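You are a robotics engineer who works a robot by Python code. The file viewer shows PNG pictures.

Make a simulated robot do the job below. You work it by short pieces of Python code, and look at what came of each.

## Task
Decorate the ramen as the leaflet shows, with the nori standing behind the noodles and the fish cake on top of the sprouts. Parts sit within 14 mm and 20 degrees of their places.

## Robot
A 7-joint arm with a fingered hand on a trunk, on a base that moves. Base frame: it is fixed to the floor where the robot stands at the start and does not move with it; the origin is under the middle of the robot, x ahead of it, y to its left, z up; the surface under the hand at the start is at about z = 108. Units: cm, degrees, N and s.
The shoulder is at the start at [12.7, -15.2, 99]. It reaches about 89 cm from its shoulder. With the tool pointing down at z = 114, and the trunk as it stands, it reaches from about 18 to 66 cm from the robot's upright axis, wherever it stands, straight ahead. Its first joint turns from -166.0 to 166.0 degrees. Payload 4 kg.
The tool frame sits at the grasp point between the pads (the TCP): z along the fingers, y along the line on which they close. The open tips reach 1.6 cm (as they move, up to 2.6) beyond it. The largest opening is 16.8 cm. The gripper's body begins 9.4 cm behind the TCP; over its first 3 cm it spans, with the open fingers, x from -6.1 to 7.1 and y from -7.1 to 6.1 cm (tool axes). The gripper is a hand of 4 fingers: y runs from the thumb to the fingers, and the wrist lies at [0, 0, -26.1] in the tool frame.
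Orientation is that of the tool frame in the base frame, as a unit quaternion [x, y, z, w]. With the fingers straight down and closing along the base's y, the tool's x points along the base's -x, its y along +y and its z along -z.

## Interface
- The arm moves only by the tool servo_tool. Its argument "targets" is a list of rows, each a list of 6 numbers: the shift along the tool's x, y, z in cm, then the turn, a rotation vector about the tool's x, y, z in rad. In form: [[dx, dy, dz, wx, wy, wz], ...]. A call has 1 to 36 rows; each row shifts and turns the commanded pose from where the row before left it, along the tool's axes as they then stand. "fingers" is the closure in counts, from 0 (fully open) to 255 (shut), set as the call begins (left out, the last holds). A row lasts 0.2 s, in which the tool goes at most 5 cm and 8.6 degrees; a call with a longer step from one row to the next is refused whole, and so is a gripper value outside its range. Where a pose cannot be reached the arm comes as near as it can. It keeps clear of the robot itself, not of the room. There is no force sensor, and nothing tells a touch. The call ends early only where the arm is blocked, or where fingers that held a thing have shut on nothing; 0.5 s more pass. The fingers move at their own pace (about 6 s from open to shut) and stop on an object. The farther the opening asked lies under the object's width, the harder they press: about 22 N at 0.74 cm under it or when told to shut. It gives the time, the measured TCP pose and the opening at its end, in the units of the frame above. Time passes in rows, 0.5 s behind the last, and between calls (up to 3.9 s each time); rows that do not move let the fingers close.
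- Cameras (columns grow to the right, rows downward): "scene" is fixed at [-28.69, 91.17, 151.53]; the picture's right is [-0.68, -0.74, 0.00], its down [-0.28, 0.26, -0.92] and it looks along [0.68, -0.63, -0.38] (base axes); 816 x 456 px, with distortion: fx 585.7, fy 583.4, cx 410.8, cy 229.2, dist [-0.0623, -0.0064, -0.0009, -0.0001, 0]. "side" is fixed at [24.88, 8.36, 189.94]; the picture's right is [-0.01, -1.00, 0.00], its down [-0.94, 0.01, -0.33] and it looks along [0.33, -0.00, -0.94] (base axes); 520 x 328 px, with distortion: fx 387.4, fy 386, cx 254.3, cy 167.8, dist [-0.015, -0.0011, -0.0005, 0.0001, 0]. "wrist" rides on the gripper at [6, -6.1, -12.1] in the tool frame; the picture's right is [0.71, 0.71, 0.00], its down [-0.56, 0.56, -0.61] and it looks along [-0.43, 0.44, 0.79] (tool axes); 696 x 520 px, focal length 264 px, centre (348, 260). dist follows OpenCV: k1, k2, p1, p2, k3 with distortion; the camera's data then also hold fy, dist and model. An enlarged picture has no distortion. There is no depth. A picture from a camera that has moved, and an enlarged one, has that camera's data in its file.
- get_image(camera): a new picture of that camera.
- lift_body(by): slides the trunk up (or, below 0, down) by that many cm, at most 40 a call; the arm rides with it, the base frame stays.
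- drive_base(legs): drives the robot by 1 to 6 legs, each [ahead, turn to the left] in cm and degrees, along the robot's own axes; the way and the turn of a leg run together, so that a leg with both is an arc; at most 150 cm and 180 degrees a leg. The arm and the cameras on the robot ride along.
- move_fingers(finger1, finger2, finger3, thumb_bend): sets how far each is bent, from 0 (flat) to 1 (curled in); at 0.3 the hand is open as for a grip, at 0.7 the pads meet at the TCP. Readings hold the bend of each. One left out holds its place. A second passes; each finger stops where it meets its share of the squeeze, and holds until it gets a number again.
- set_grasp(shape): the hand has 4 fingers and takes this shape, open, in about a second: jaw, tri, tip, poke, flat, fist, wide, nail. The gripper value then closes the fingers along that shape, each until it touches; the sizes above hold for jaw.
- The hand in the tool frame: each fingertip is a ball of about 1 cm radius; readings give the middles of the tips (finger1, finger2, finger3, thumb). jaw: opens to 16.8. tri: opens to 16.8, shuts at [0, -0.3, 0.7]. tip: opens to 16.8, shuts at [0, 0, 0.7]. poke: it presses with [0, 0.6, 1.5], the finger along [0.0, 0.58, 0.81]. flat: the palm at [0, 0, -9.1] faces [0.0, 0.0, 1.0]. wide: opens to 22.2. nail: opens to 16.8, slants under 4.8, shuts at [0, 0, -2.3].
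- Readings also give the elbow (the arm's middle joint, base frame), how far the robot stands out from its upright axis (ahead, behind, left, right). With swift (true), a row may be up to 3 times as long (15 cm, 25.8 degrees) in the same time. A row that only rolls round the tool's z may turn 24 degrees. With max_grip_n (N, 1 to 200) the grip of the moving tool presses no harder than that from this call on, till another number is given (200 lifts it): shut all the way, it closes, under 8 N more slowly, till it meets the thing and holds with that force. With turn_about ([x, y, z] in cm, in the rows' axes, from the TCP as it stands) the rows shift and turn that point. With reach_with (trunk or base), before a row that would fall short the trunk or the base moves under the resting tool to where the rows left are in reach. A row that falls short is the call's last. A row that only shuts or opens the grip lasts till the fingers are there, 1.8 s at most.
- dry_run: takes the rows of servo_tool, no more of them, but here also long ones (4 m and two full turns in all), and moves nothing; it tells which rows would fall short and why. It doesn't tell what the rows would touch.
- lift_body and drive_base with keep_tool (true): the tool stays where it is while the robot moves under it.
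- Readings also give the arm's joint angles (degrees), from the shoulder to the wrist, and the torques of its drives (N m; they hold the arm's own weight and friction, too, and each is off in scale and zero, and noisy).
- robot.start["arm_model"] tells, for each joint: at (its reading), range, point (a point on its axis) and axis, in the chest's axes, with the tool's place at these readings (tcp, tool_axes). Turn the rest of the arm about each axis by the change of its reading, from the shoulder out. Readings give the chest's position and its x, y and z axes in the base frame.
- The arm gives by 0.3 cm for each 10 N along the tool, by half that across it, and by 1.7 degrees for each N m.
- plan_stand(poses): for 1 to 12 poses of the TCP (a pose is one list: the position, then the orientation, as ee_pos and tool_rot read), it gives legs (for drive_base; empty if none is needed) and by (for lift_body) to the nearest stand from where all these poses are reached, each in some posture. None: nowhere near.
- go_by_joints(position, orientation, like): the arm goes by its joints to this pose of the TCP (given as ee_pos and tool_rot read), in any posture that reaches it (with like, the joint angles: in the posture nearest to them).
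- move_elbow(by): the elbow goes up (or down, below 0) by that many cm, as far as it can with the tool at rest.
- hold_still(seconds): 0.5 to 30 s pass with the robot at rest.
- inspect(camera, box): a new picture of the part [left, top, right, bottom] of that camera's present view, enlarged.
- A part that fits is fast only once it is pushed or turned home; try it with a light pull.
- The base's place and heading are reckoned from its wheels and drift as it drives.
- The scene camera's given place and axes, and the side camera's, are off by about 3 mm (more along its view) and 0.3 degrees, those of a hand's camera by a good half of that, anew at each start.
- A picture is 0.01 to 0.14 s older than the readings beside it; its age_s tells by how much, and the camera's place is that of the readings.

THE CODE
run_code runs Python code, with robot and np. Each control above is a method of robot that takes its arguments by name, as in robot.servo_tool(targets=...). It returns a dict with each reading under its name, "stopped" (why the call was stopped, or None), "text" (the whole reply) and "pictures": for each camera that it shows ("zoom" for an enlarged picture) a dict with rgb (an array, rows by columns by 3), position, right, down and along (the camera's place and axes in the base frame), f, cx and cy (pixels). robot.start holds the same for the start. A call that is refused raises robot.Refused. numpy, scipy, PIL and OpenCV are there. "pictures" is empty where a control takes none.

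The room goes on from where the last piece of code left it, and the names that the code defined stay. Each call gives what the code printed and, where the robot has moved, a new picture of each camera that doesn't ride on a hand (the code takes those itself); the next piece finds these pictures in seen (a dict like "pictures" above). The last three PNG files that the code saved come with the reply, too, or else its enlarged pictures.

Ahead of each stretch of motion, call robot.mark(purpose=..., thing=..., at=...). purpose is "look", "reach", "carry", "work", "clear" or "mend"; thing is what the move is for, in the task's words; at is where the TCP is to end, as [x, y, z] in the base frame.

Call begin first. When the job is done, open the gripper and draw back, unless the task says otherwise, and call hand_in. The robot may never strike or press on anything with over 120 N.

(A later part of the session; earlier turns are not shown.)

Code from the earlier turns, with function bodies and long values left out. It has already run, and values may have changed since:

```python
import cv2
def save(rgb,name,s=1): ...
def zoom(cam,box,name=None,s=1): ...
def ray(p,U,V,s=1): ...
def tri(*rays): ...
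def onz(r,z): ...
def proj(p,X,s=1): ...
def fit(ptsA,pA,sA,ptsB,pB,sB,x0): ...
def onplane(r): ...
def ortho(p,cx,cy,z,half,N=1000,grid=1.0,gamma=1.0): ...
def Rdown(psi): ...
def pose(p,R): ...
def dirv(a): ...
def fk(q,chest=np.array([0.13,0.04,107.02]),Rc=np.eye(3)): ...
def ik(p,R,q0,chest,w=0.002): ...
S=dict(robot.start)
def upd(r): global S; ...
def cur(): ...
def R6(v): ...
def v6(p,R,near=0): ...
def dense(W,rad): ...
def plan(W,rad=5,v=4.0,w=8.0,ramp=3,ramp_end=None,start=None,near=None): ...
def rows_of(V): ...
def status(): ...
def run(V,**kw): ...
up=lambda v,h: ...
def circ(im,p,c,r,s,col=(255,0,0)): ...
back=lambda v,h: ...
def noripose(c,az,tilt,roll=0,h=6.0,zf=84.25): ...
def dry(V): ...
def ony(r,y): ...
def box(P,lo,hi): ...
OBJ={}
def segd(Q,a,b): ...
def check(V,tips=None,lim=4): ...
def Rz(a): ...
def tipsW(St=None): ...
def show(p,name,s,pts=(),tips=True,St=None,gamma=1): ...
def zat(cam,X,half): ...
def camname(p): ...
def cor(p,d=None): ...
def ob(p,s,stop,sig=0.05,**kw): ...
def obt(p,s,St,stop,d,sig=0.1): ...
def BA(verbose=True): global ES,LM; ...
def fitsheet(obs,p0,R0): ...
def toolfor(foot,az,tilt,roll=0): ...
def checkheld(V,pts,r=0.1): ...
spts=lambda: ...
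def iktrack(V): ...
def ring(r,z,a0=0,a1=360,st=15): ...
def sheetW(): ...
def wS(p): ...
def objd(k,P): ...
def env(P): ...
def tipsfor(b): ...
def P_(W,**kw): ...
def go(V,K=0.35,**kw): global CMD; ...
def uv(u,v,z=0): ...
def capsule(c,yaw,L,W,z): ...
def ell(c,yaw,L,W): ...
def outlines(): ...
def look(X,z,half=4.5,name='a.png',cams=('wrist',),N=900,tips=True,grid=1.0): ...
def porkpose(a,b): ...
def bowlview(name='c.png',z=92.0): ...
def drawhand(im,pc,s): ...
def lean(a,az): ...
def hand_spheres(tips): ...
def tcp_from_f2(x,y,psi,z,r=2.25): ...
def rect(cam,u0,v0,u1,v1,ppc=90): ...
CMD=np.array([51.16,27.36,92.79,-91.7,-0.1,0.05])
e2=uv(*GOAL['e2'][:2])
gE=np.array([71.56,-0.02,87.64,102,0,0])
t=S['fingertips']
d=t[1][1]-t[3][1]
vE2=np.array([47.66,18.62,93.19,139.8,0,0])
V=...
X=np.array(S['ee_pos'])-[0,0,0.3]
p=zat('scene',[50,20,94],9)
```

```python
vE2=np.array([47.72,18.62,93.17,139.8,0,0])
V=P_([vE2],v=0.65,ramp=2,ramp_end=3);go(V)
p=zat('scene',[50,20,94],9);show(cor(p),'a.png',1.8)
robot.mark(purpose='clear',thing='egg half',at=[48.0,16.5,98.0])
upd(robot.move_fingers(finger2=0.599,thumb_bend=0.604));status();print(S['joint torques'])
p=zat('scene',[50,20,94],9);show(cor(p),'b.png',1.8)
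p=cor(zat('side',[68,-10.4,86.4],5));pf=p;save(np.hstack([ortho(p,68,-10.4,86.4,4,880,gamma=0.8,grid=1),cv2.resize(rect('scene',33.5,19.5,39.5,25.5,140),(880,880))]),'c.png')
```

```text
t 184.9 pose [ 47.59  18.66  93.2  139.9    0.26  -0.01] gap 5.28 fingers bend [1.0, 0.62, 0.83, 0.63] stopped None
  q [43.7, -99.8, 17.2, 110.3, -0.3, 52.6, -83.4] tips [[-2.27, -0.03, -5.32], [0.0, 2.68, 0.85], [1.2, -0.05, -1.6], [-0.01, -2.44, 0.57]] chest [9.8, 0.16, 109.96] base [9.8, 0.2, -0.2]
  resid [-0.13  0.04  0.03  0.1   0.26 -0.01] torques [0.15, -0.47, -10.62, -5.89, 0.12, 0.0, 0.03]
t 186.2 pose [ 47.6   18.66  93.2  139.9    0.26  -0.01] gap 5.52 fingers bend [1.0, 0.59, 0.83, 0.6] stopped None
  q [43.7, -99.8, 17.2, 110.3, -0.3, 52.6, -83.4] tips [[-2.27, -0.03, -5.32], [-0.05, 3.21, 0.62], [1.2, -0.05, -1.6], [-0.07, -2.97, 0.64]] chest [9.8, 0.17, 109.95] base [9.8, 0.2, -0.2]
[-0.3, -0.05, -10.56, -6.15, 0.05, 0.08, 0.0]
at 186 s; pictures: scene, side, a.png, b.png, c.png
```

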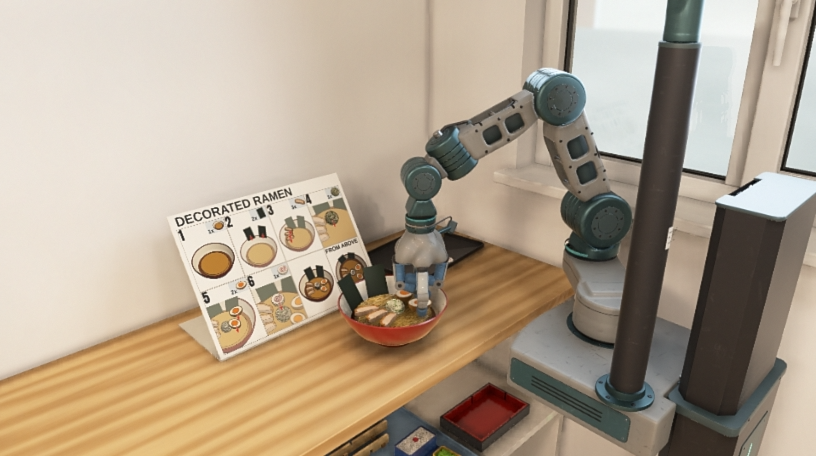

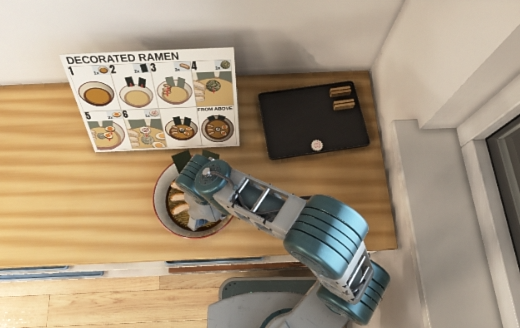

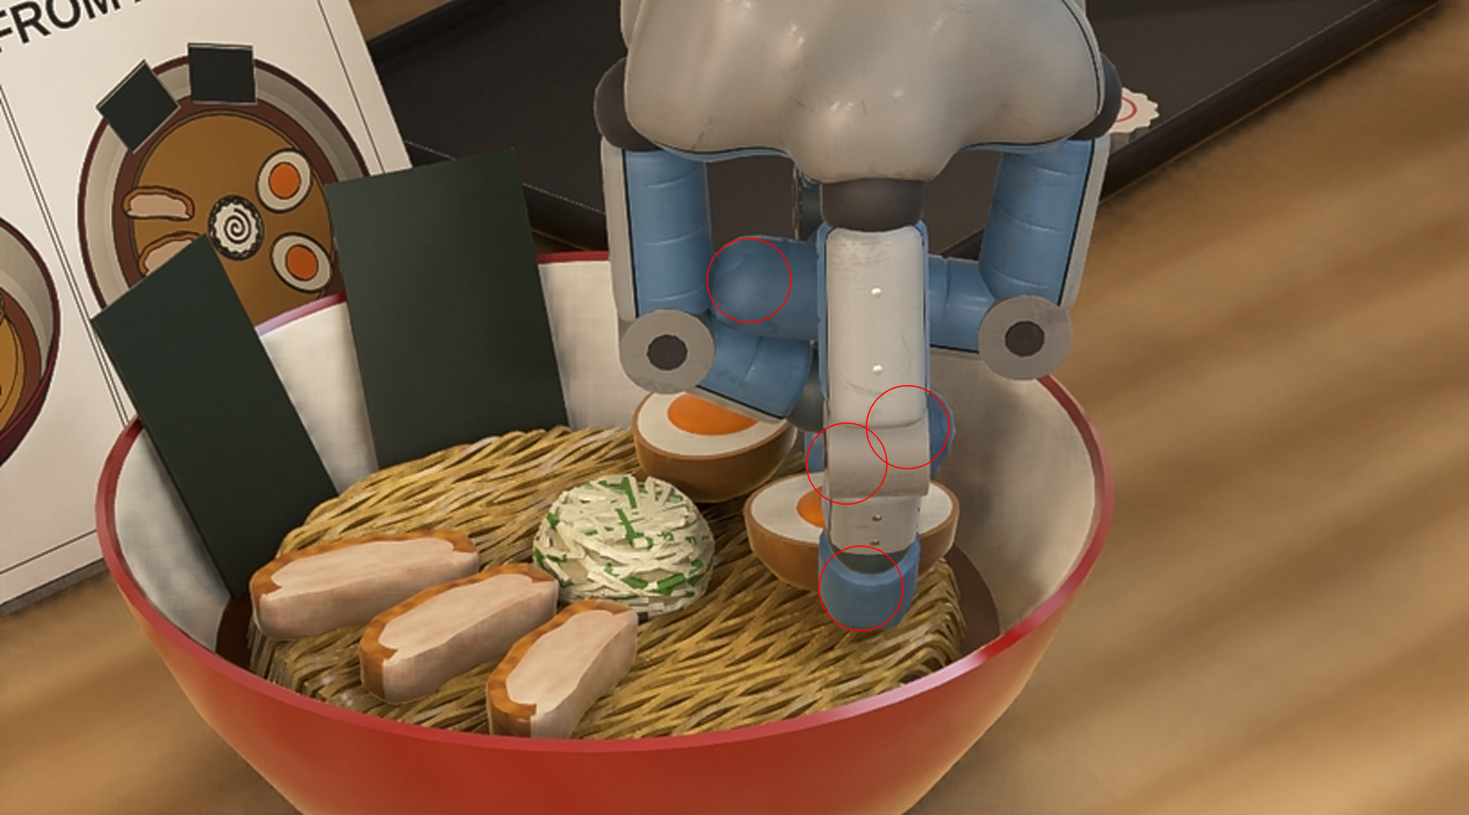

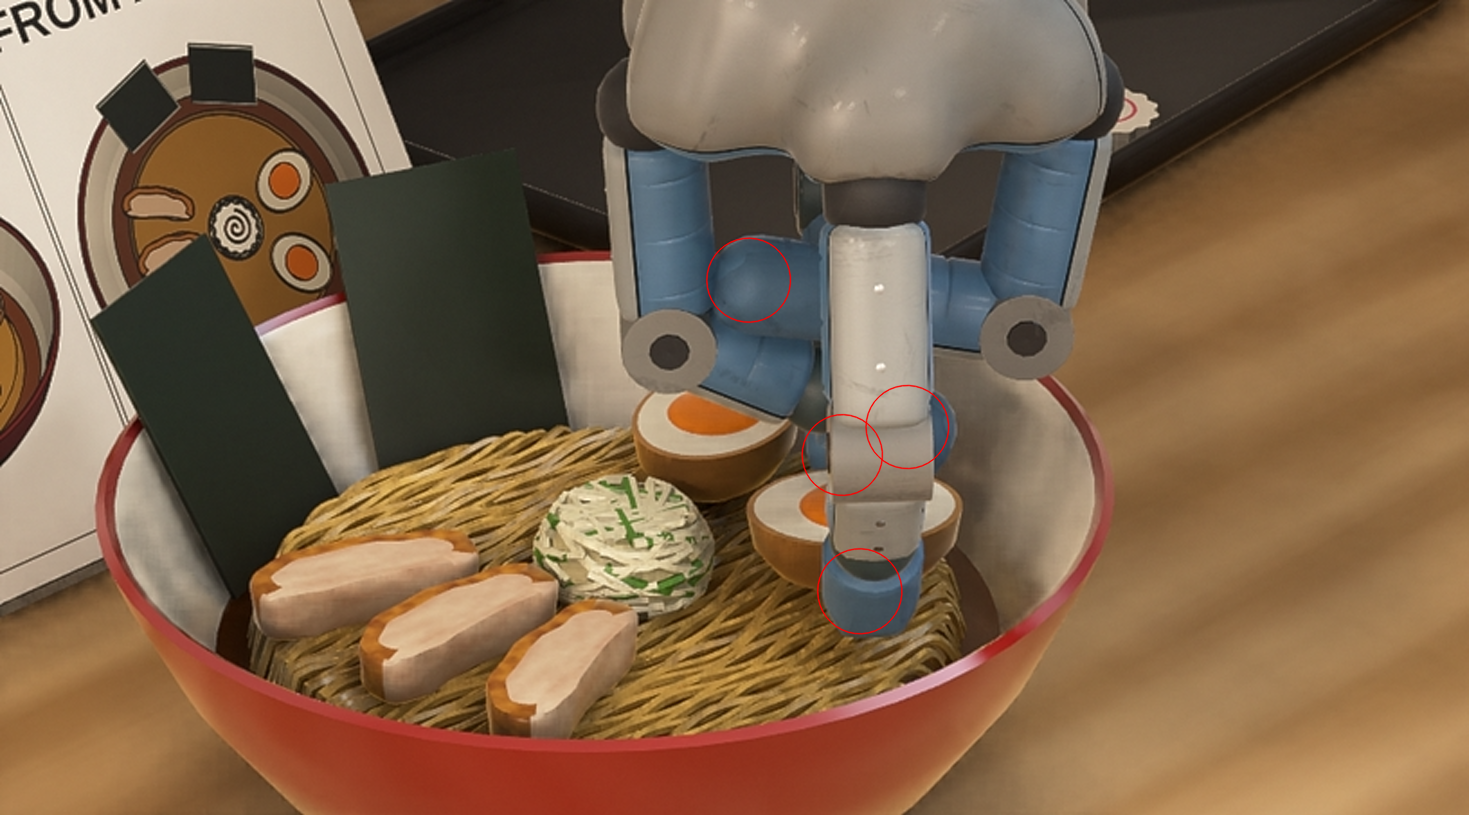

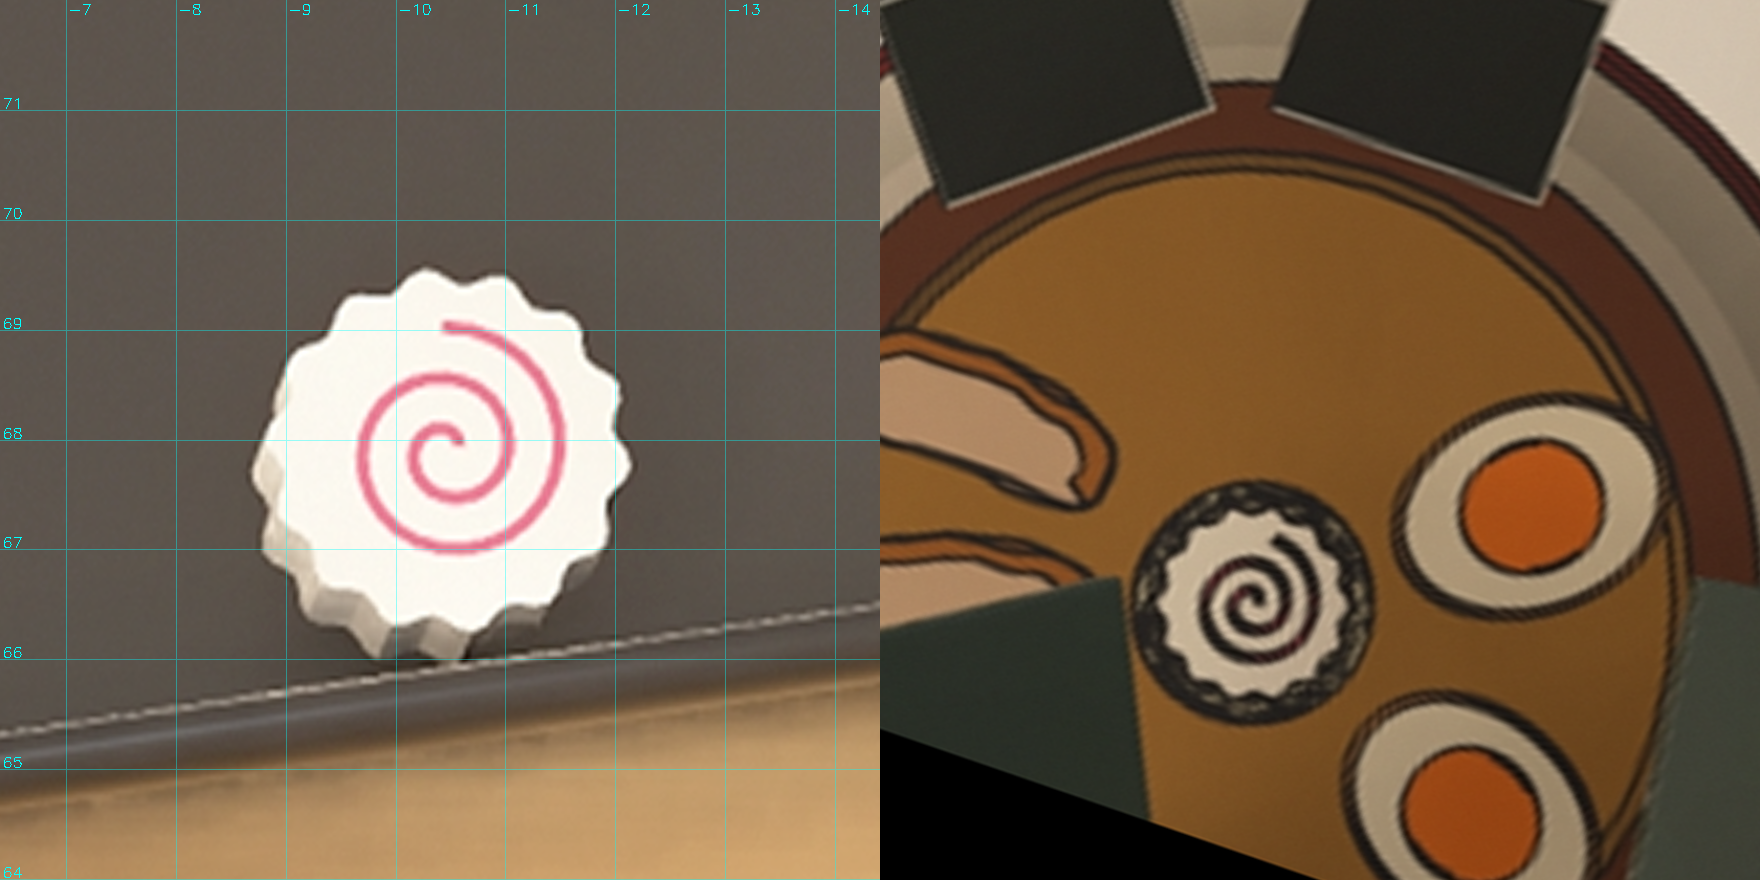

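```python
OBJ['e2']=(np.array([47.7,18.82,92.0]),Rz(139.8),np.array([1.78,2.38,0.9]))
gF=np.array([67.95,-10.55,87.34,97,0,0])
V=P_([up(CMD,2.8),np.array([48.6,16,98.3,137,0,0]),np.array([56,3,98,120,0,0]),np.array([66,-8.5,94,100,0,0]),up(gF,4.2),up(gF,1.3)],w=8,v=4,rad=3.5,ramp=4.5,ramp_end=3.5)
check(V)
robot.mark(purpose='reach',thing='fish cake',at=[float(x) for x in gF[:3]])
go(V)
ps=look([67.9,-10.5,86.36],86.36,half=5,cams=('wrist','side'),name='a.png',N=850)
p=zat('scene',[67.9,-10.5,88],6);show(cor(p),'b.png',1.8,gamma=0.7)
bowlview('c.png',92.9)
```

```text
clear: {'table': (1.48, 15, 33), 'bowl': (2.3, 0, 5), 'noodles': (0.67, 0, 33), 'fish': (1.09, 15, 11), 'p3': (3.72, 0, 11), 'p2': (3.82, 0, 27), 'spr': (1.82, 0, 25), 'e1': (0.45, 0, 34), 'e2': (0.32, 0, 33)} rows 15
t 189.7 pose [ 67.93 -10.68  88.56  96.88   0.12  -0.11] gap 5.52 fingers bend [1.0, 0.59, 0.83, 0.6] stopped None
  q [57.1, -61.4, 36.1, 90.8, -0.1, 53.3, -92.4] tips [[-2.27, -0.03, -5.32], [-0.05, 3.21, 0.62], [1.2, -0.05, -1.6], [-0.07, -2.97, 0.64]] chest [9.68, 0.09, 109.84] base [9.8, 0.2, -0.2]
  resid [-0.02 -0.13 -0.08 -0.12  0.12 -0.11] torques [-0.14, -0.55, -14.11, -5.82, 0.2, -0.04, 0.02]
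at 190 s; pictures: scene, side, a.png, b.png, c.png
```

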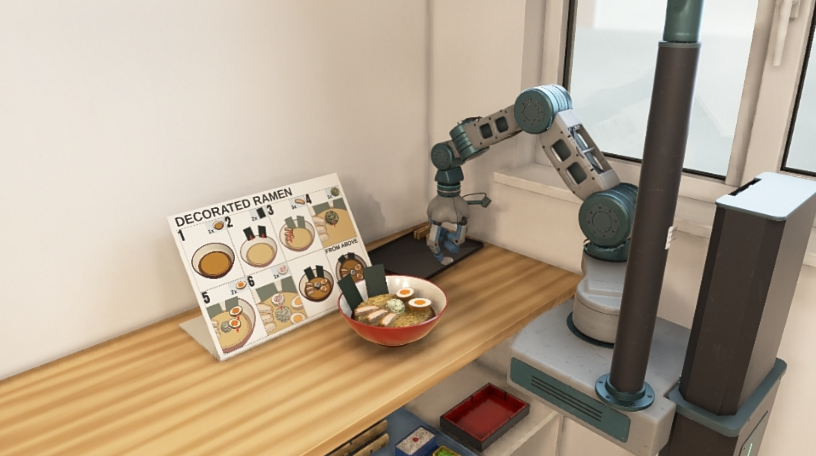

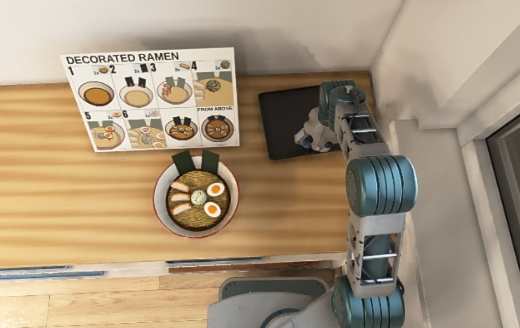

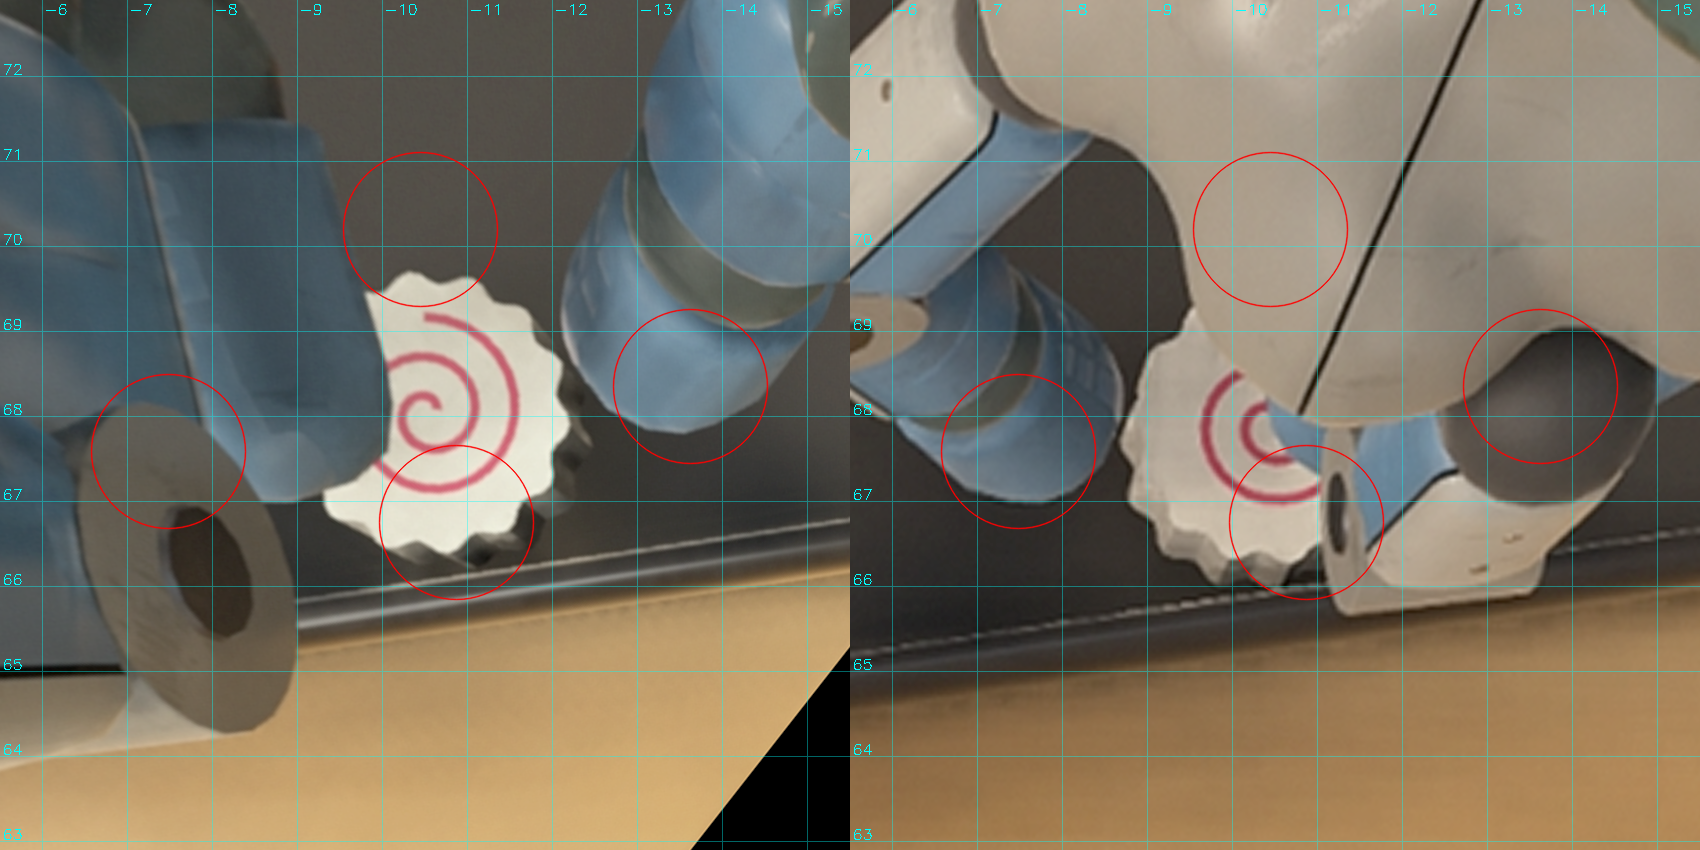

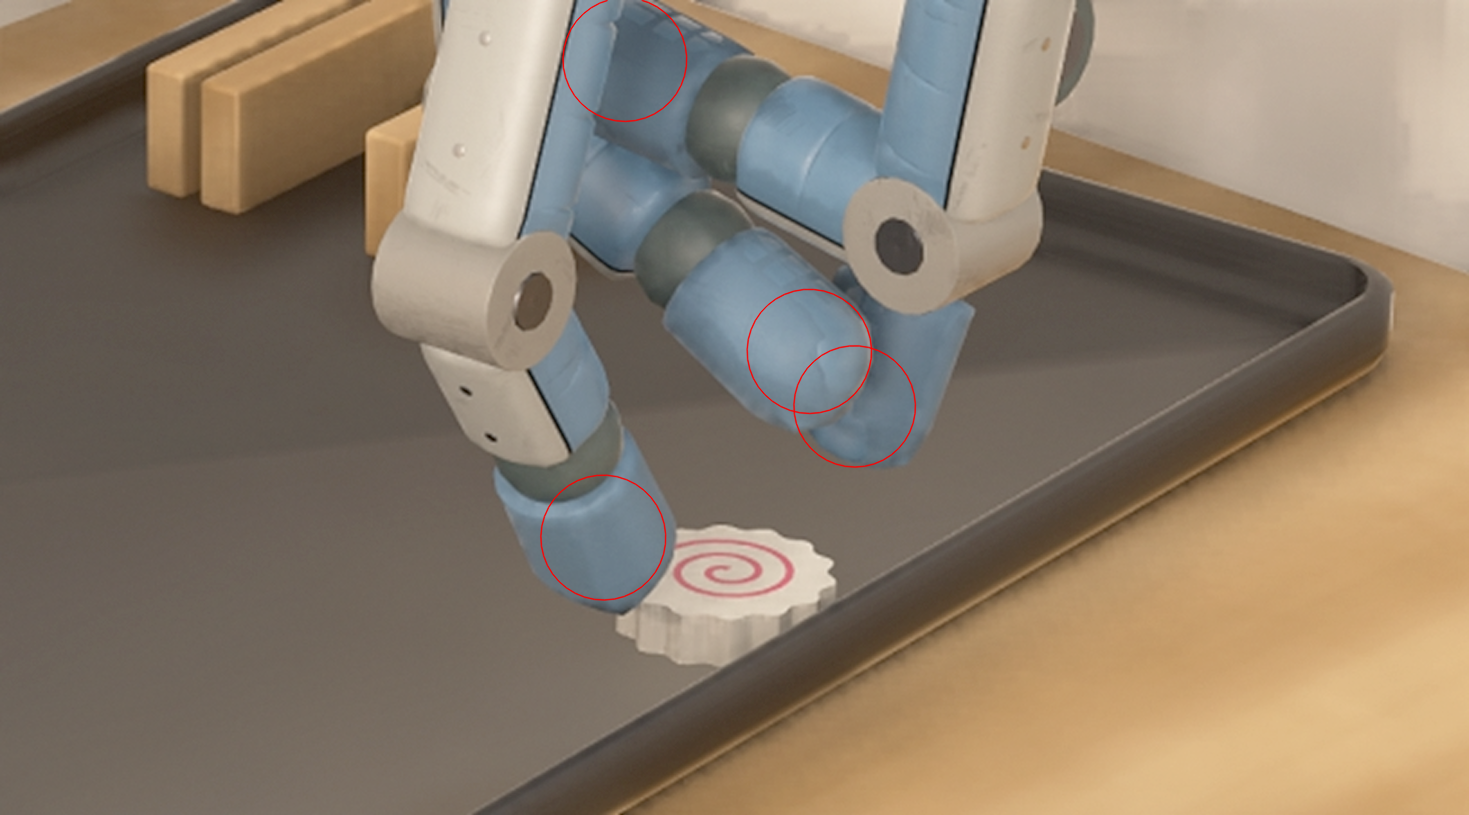

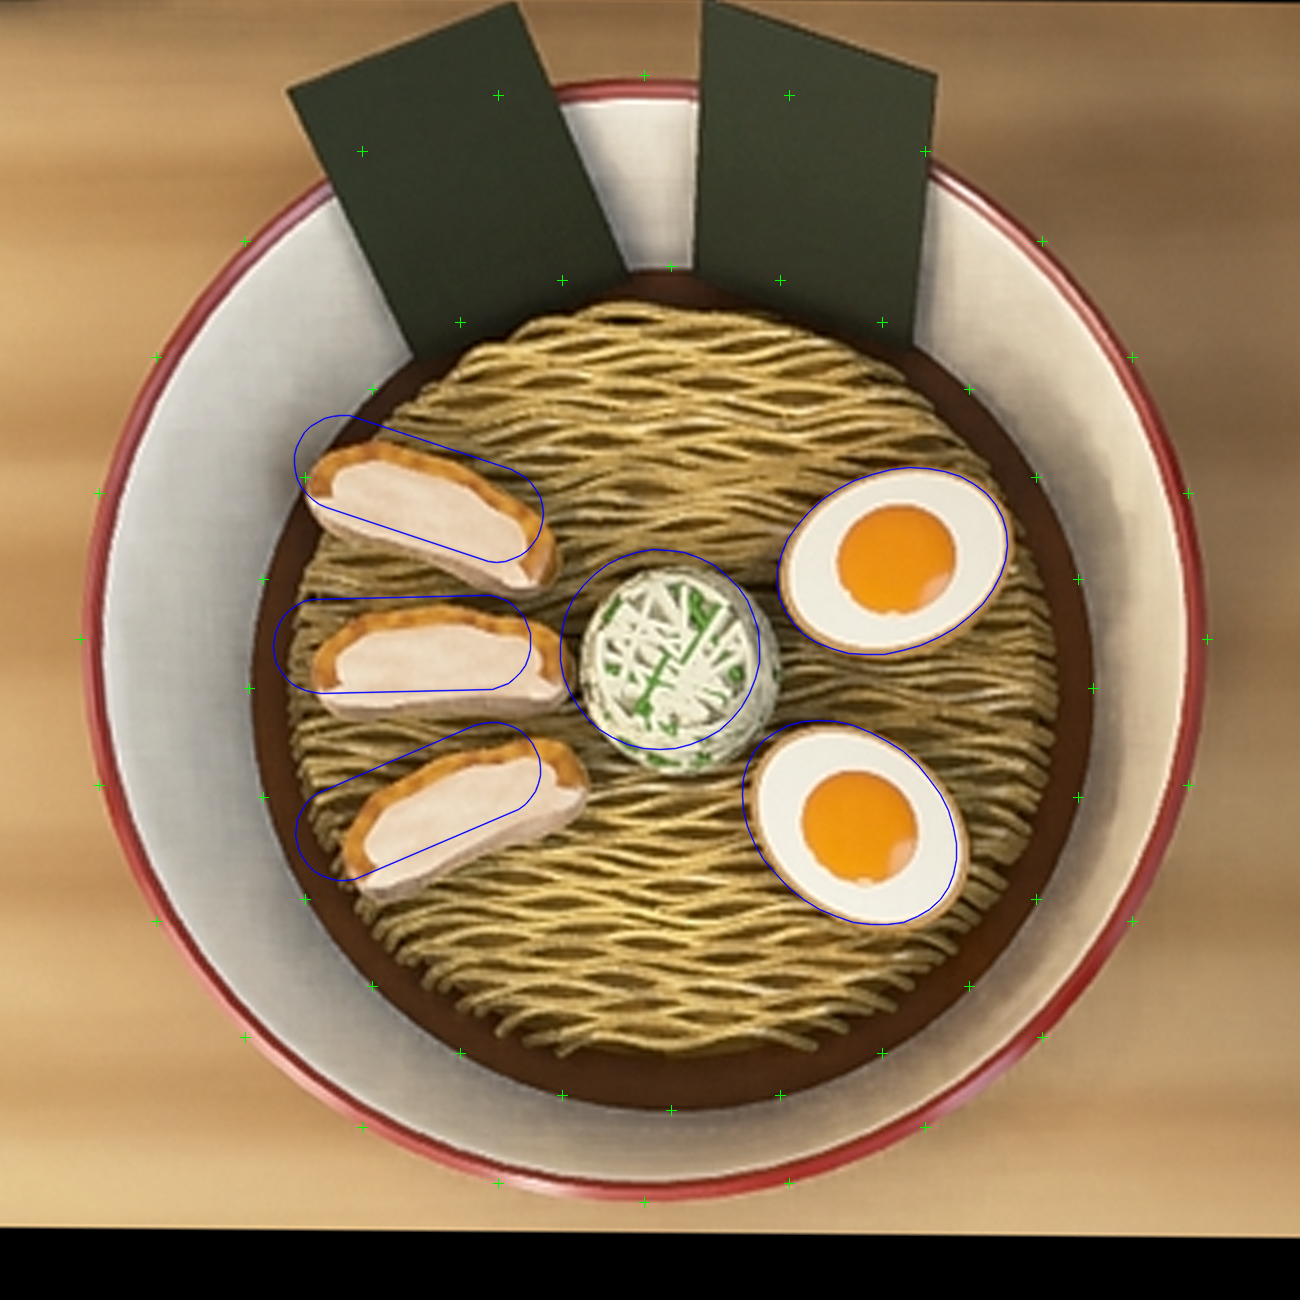

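```python
CMD[:3]=[67.94,-10.62,88.55]
gF=np.array([68.03,-10.61,87.34,97,0,0])
V=P_([gF],v=0.5,ramp=1.5,ramp_end=3);go(V)
ps=look([67.9,-10.5,86.36],86.36,half=5,cams=('wrist','side'),name='a.png',N=850)
p=zat('scene',[67.9,-10.5,88],6);show(cor(p),'b.png',1.8,gamma=0.7)
```

```text
t 190.9 pose [ 67.98 -10.55  87.38  96.88   0.12  -0.11] gap 5.52 fingers bend [1.0, 0.59, 0.83, 0.6] stopped None
  q [56.9, -61.3, 37.6, 91.0, -0.1, 51.6, -92.3] tips [[-2.27, -0.03, -5.32], [-0.05, 3.21, 0.62], [1.2, -0.05, -1.6], [-0.07, -2.97, 0.64]] chest [9.7, 0.1, 109.84] base [9.8, 0.2, -0.2]
  resid [-0.05  0.06  0.04 -0.12  0.12 -0.11] torques [-0.32, -0.21, -14.24, -5.75, 0.08, -0.01, 0.0]
at 191 s; pictures: scene, side, a.png, b.png
```

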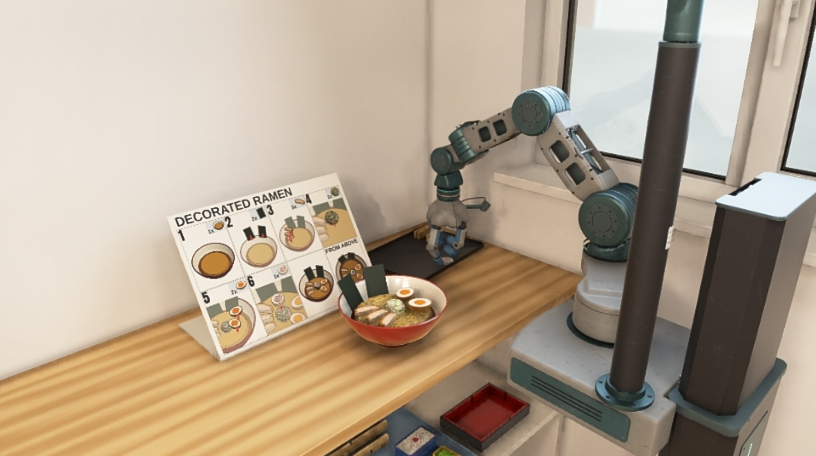

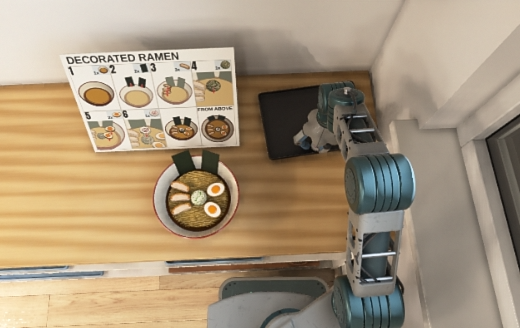

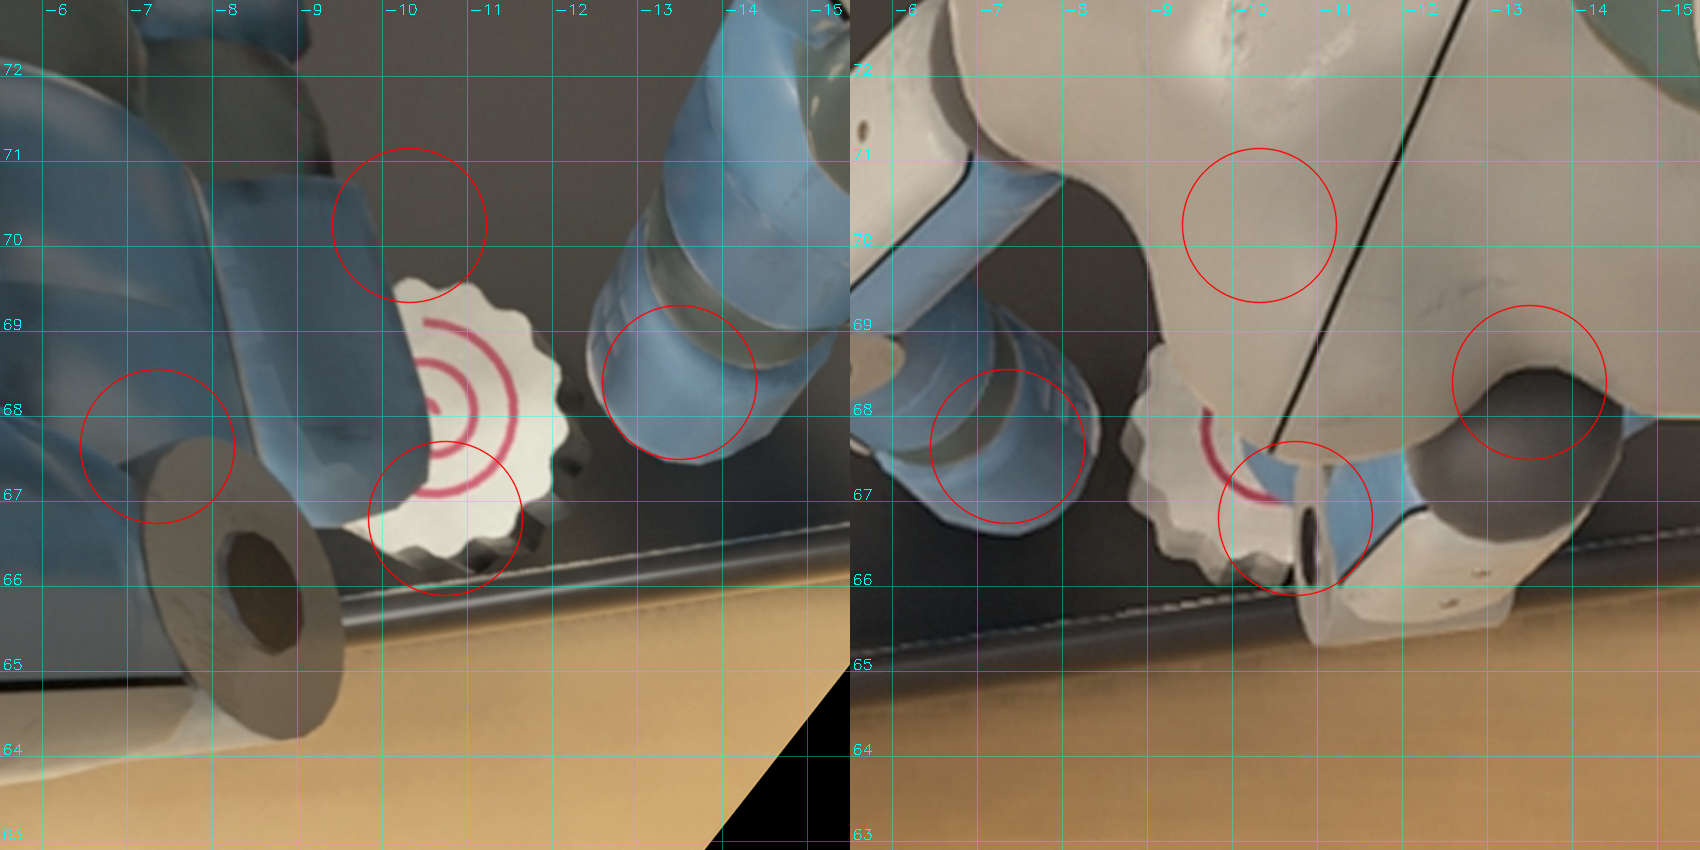

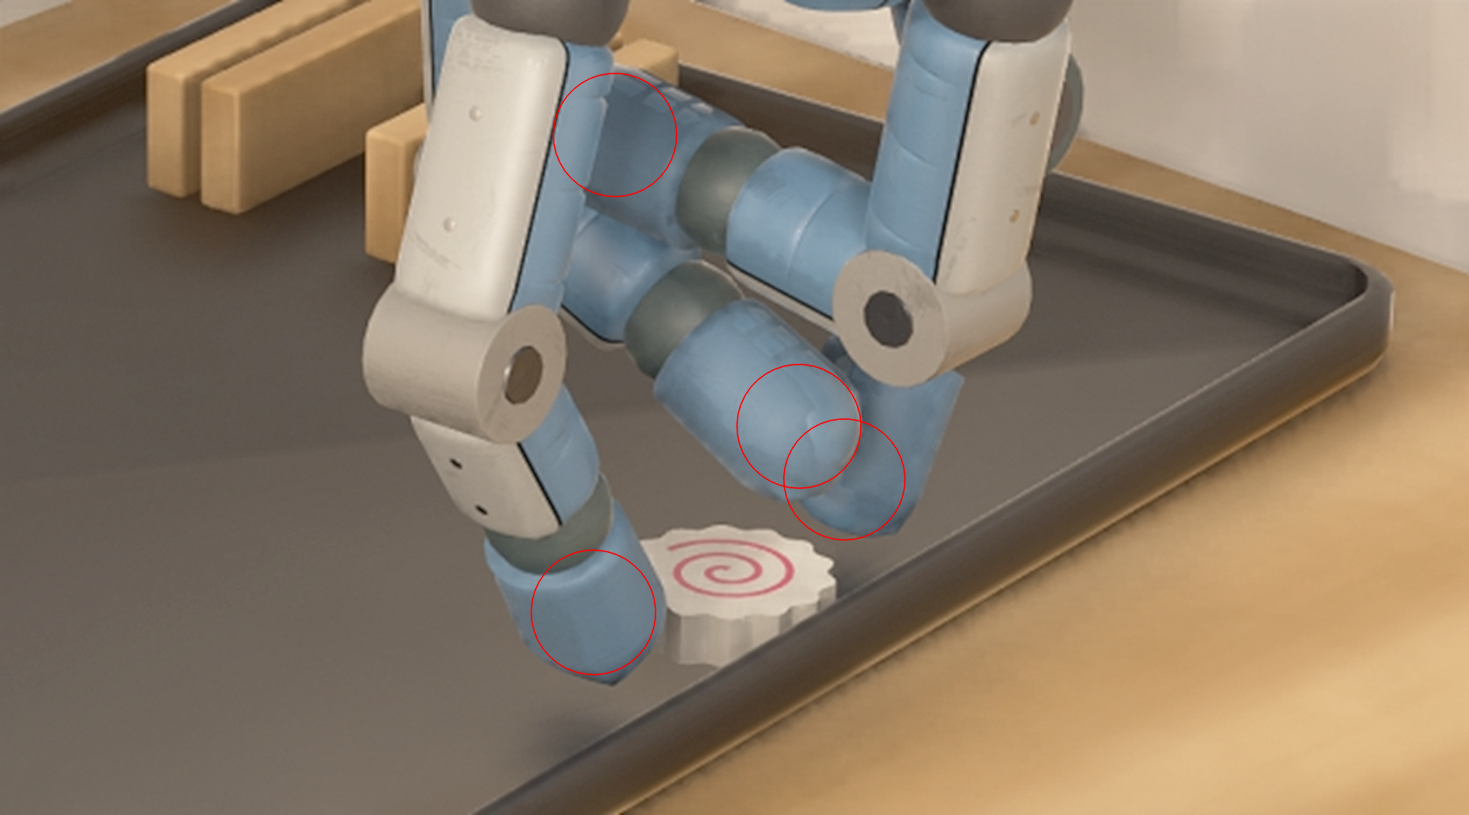

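```python
upd(robot.move_fingers(finger2=0.649,thumb_bend=0.642));status();print(S['joint torques'])
p=zat('scene',[67.9,-10.5,88],6);show(cor(p),'c.png',1.8,gamma=0.7)
upd(robot.hold_still(seconds=1.0));status();print(S['joint torques'])
ps=look([67.9,-10.5,86.36],86.36,half=5,cams=('wrist','side'),name='a.png',N=850)
p=zat('scene',[67.9,-10.5,88],6);show(cor(p),'b.png',1.8,gamma=0.7)
```

```text
t 192.2 pose [ 67.98 -10.54  87.41  96.88   0.12  -0.11] gap 5.22 fingers bend [1.0, 0.62, 0.83, 0.64] stopped None
  q [56.9, -61.3, 37.5, 91.0, -0.1, 51.5, -92.3] tips [[-2.27, -0.03, -5.32], [0.03, 2.52, 0.72], [1.2, -0.05, -1.6], [0.04, -2.27, 0.69]] chest [9.7, 0.1, 109.84] base [9.8, 0.2, -0.2]
[-0.42, -0.09, -14.1, -6.0, 0.08, 0.08, 0.0]
t 193.2 pose [ 67.98 -10.53  87.43  96.88   0.12  -0.11] gap 5.29 fingers bend [1.0, 0.64, 0.83, 0.64] stopped None
  q [56.9, -61.3, 37.5, 91.0, -0.1, 51.6, -92.3] tips [[-2.27, -0.03, -5.32], [0.02, 2.17, 0.68], [1.2, -0.05, -1.6], [0.06, -2.32, 0.61]] chest [9.69, 0.1, 109.84] base [9.8, 0.2, -0.2]
[-0.17, 0.05, -13.7, -5.94, 0.2, 0.07, 0.0]
at 193 s; pictures: scene, side, c.png, a.png, b.png
```

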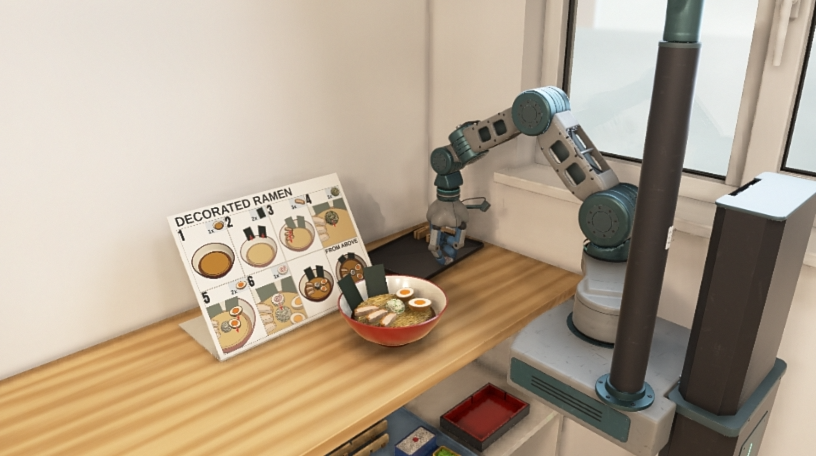

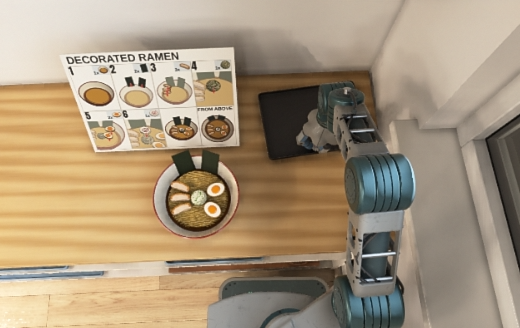

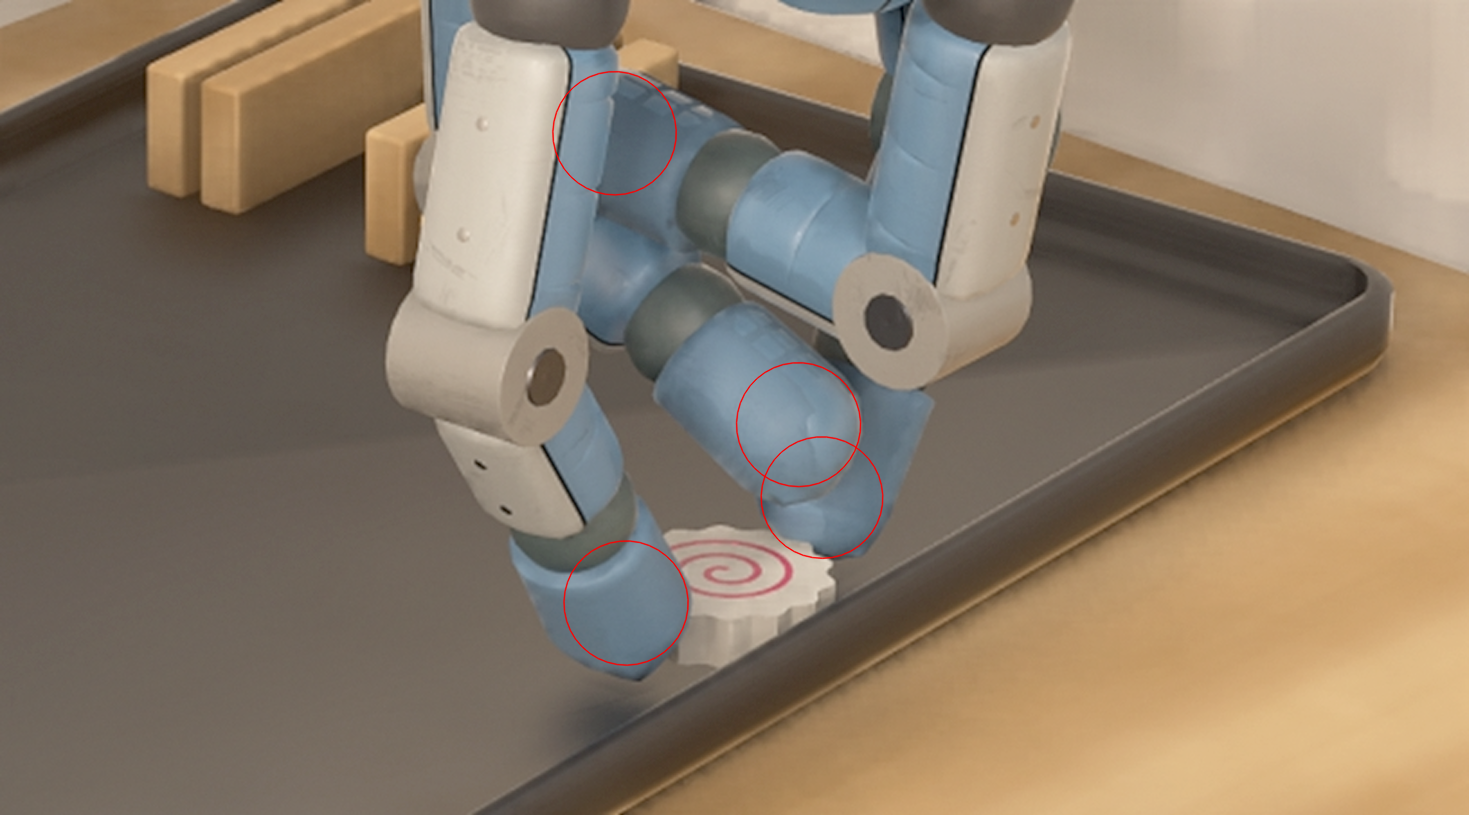

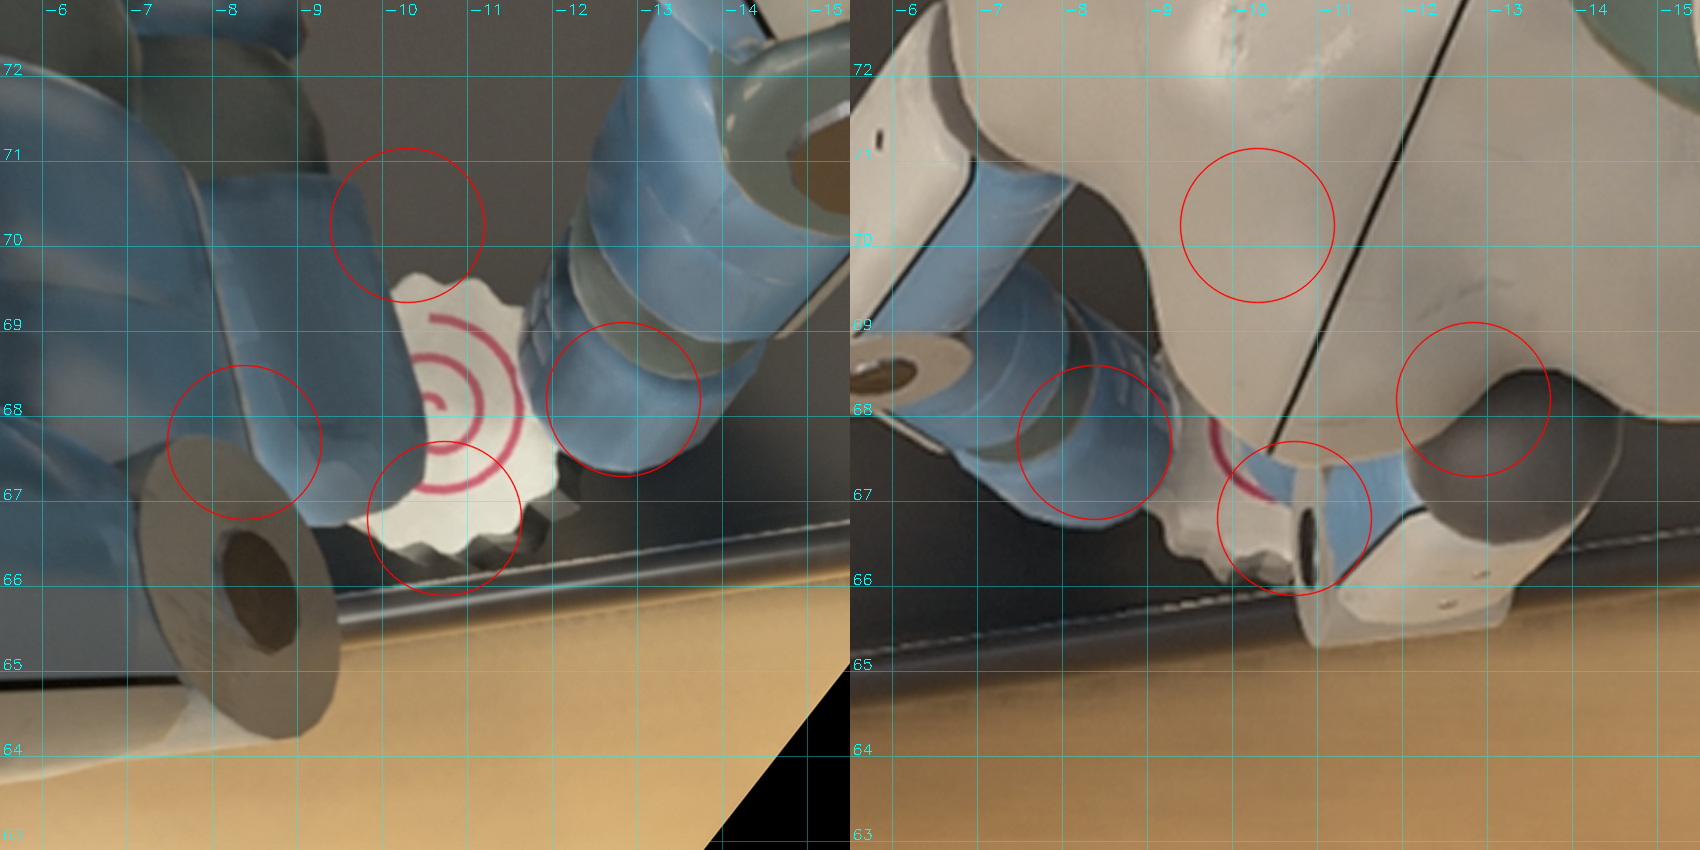

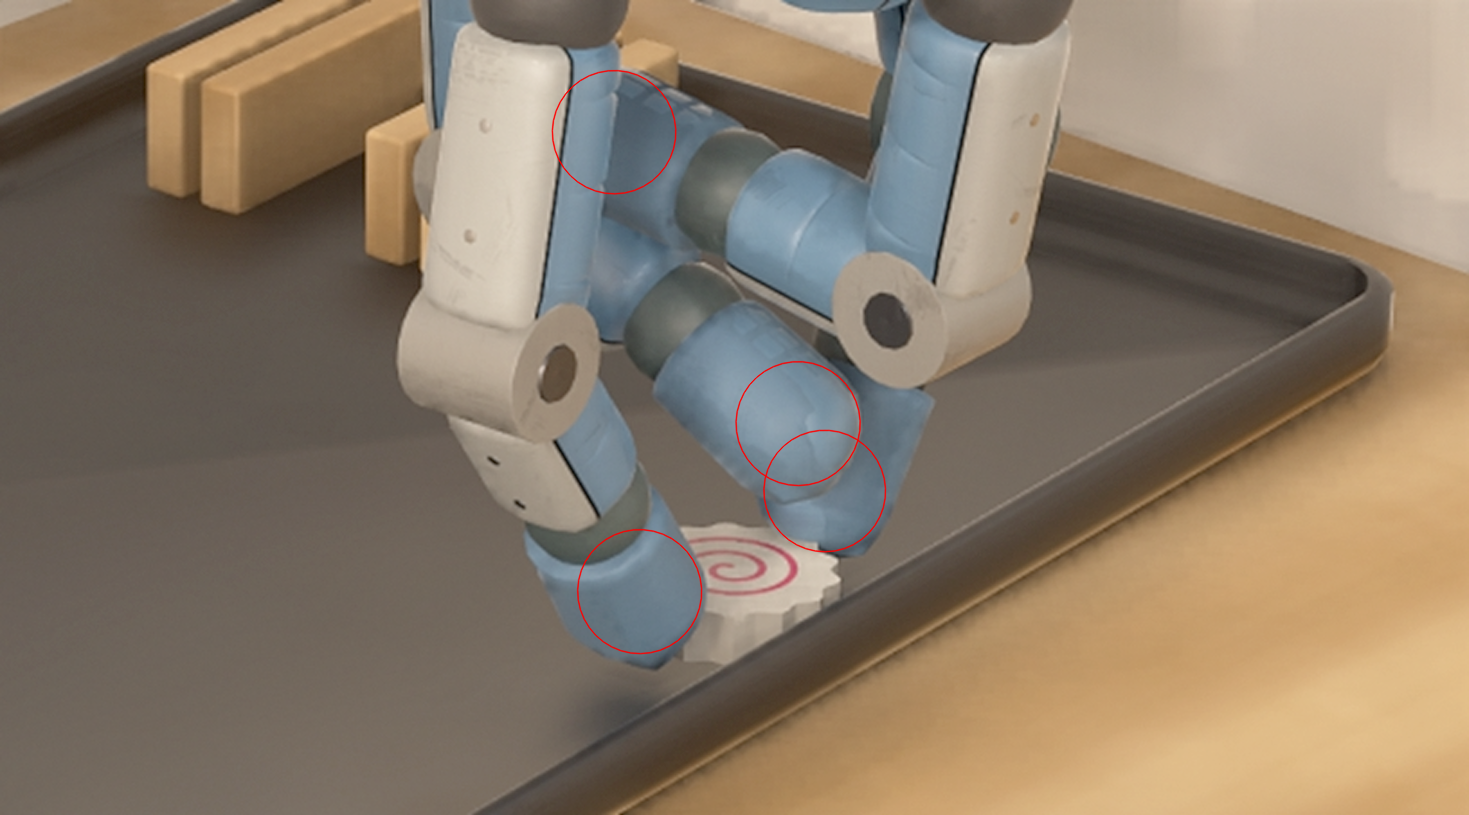

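```python
vF=np.array([51.1,22.4,94.95,77,0,0])
robot.mark(purpose='carry',thing='fish cake',at=[float(x) for x in vF[:3]])
V=np.array([up(CMD,dz) for dz in (0,0.05,0.16,0.38,0.7,1.0)]);go(V)
X=np.array(S['ee_pos'])-[0,0,1.05]
ps=look(X,X[2],half=5,cams=('wrist','side'),name='a.png',N=850)
p=zat('scene',[67.9,-10.5,88],6);show(cor(p),'b.png',1.8,gamma=0.7)
```

```text
t 194.6 pose [ 68.08 -10.46  88.44  96.88   0.12  -0.11] gap 5.24 fingers bend [1.0, 0.64, 0.83, 0.64] stopped None
  q [56.8, -61.0, 36.3, 90.8, -0.1, 53.0, -92.4] tips [[-2.27, -0.03, -5.32], [0.02, 2.17, 0.68], [1.2, -0.05, -1.6], [-0.03, -2.23, 0.73]] chest [9.69, 0.1, 109.84] base [9.8, 0.2, -0.2]
  resid [ 0.07  0.13  0.09 -0.08  0.08 -0.07] torques [-0.96, 0.26, -13.89, -6.5, 0.09, 0.16, -0.03]
at 195 s; pictures: scene, side, a.png, b.png
```

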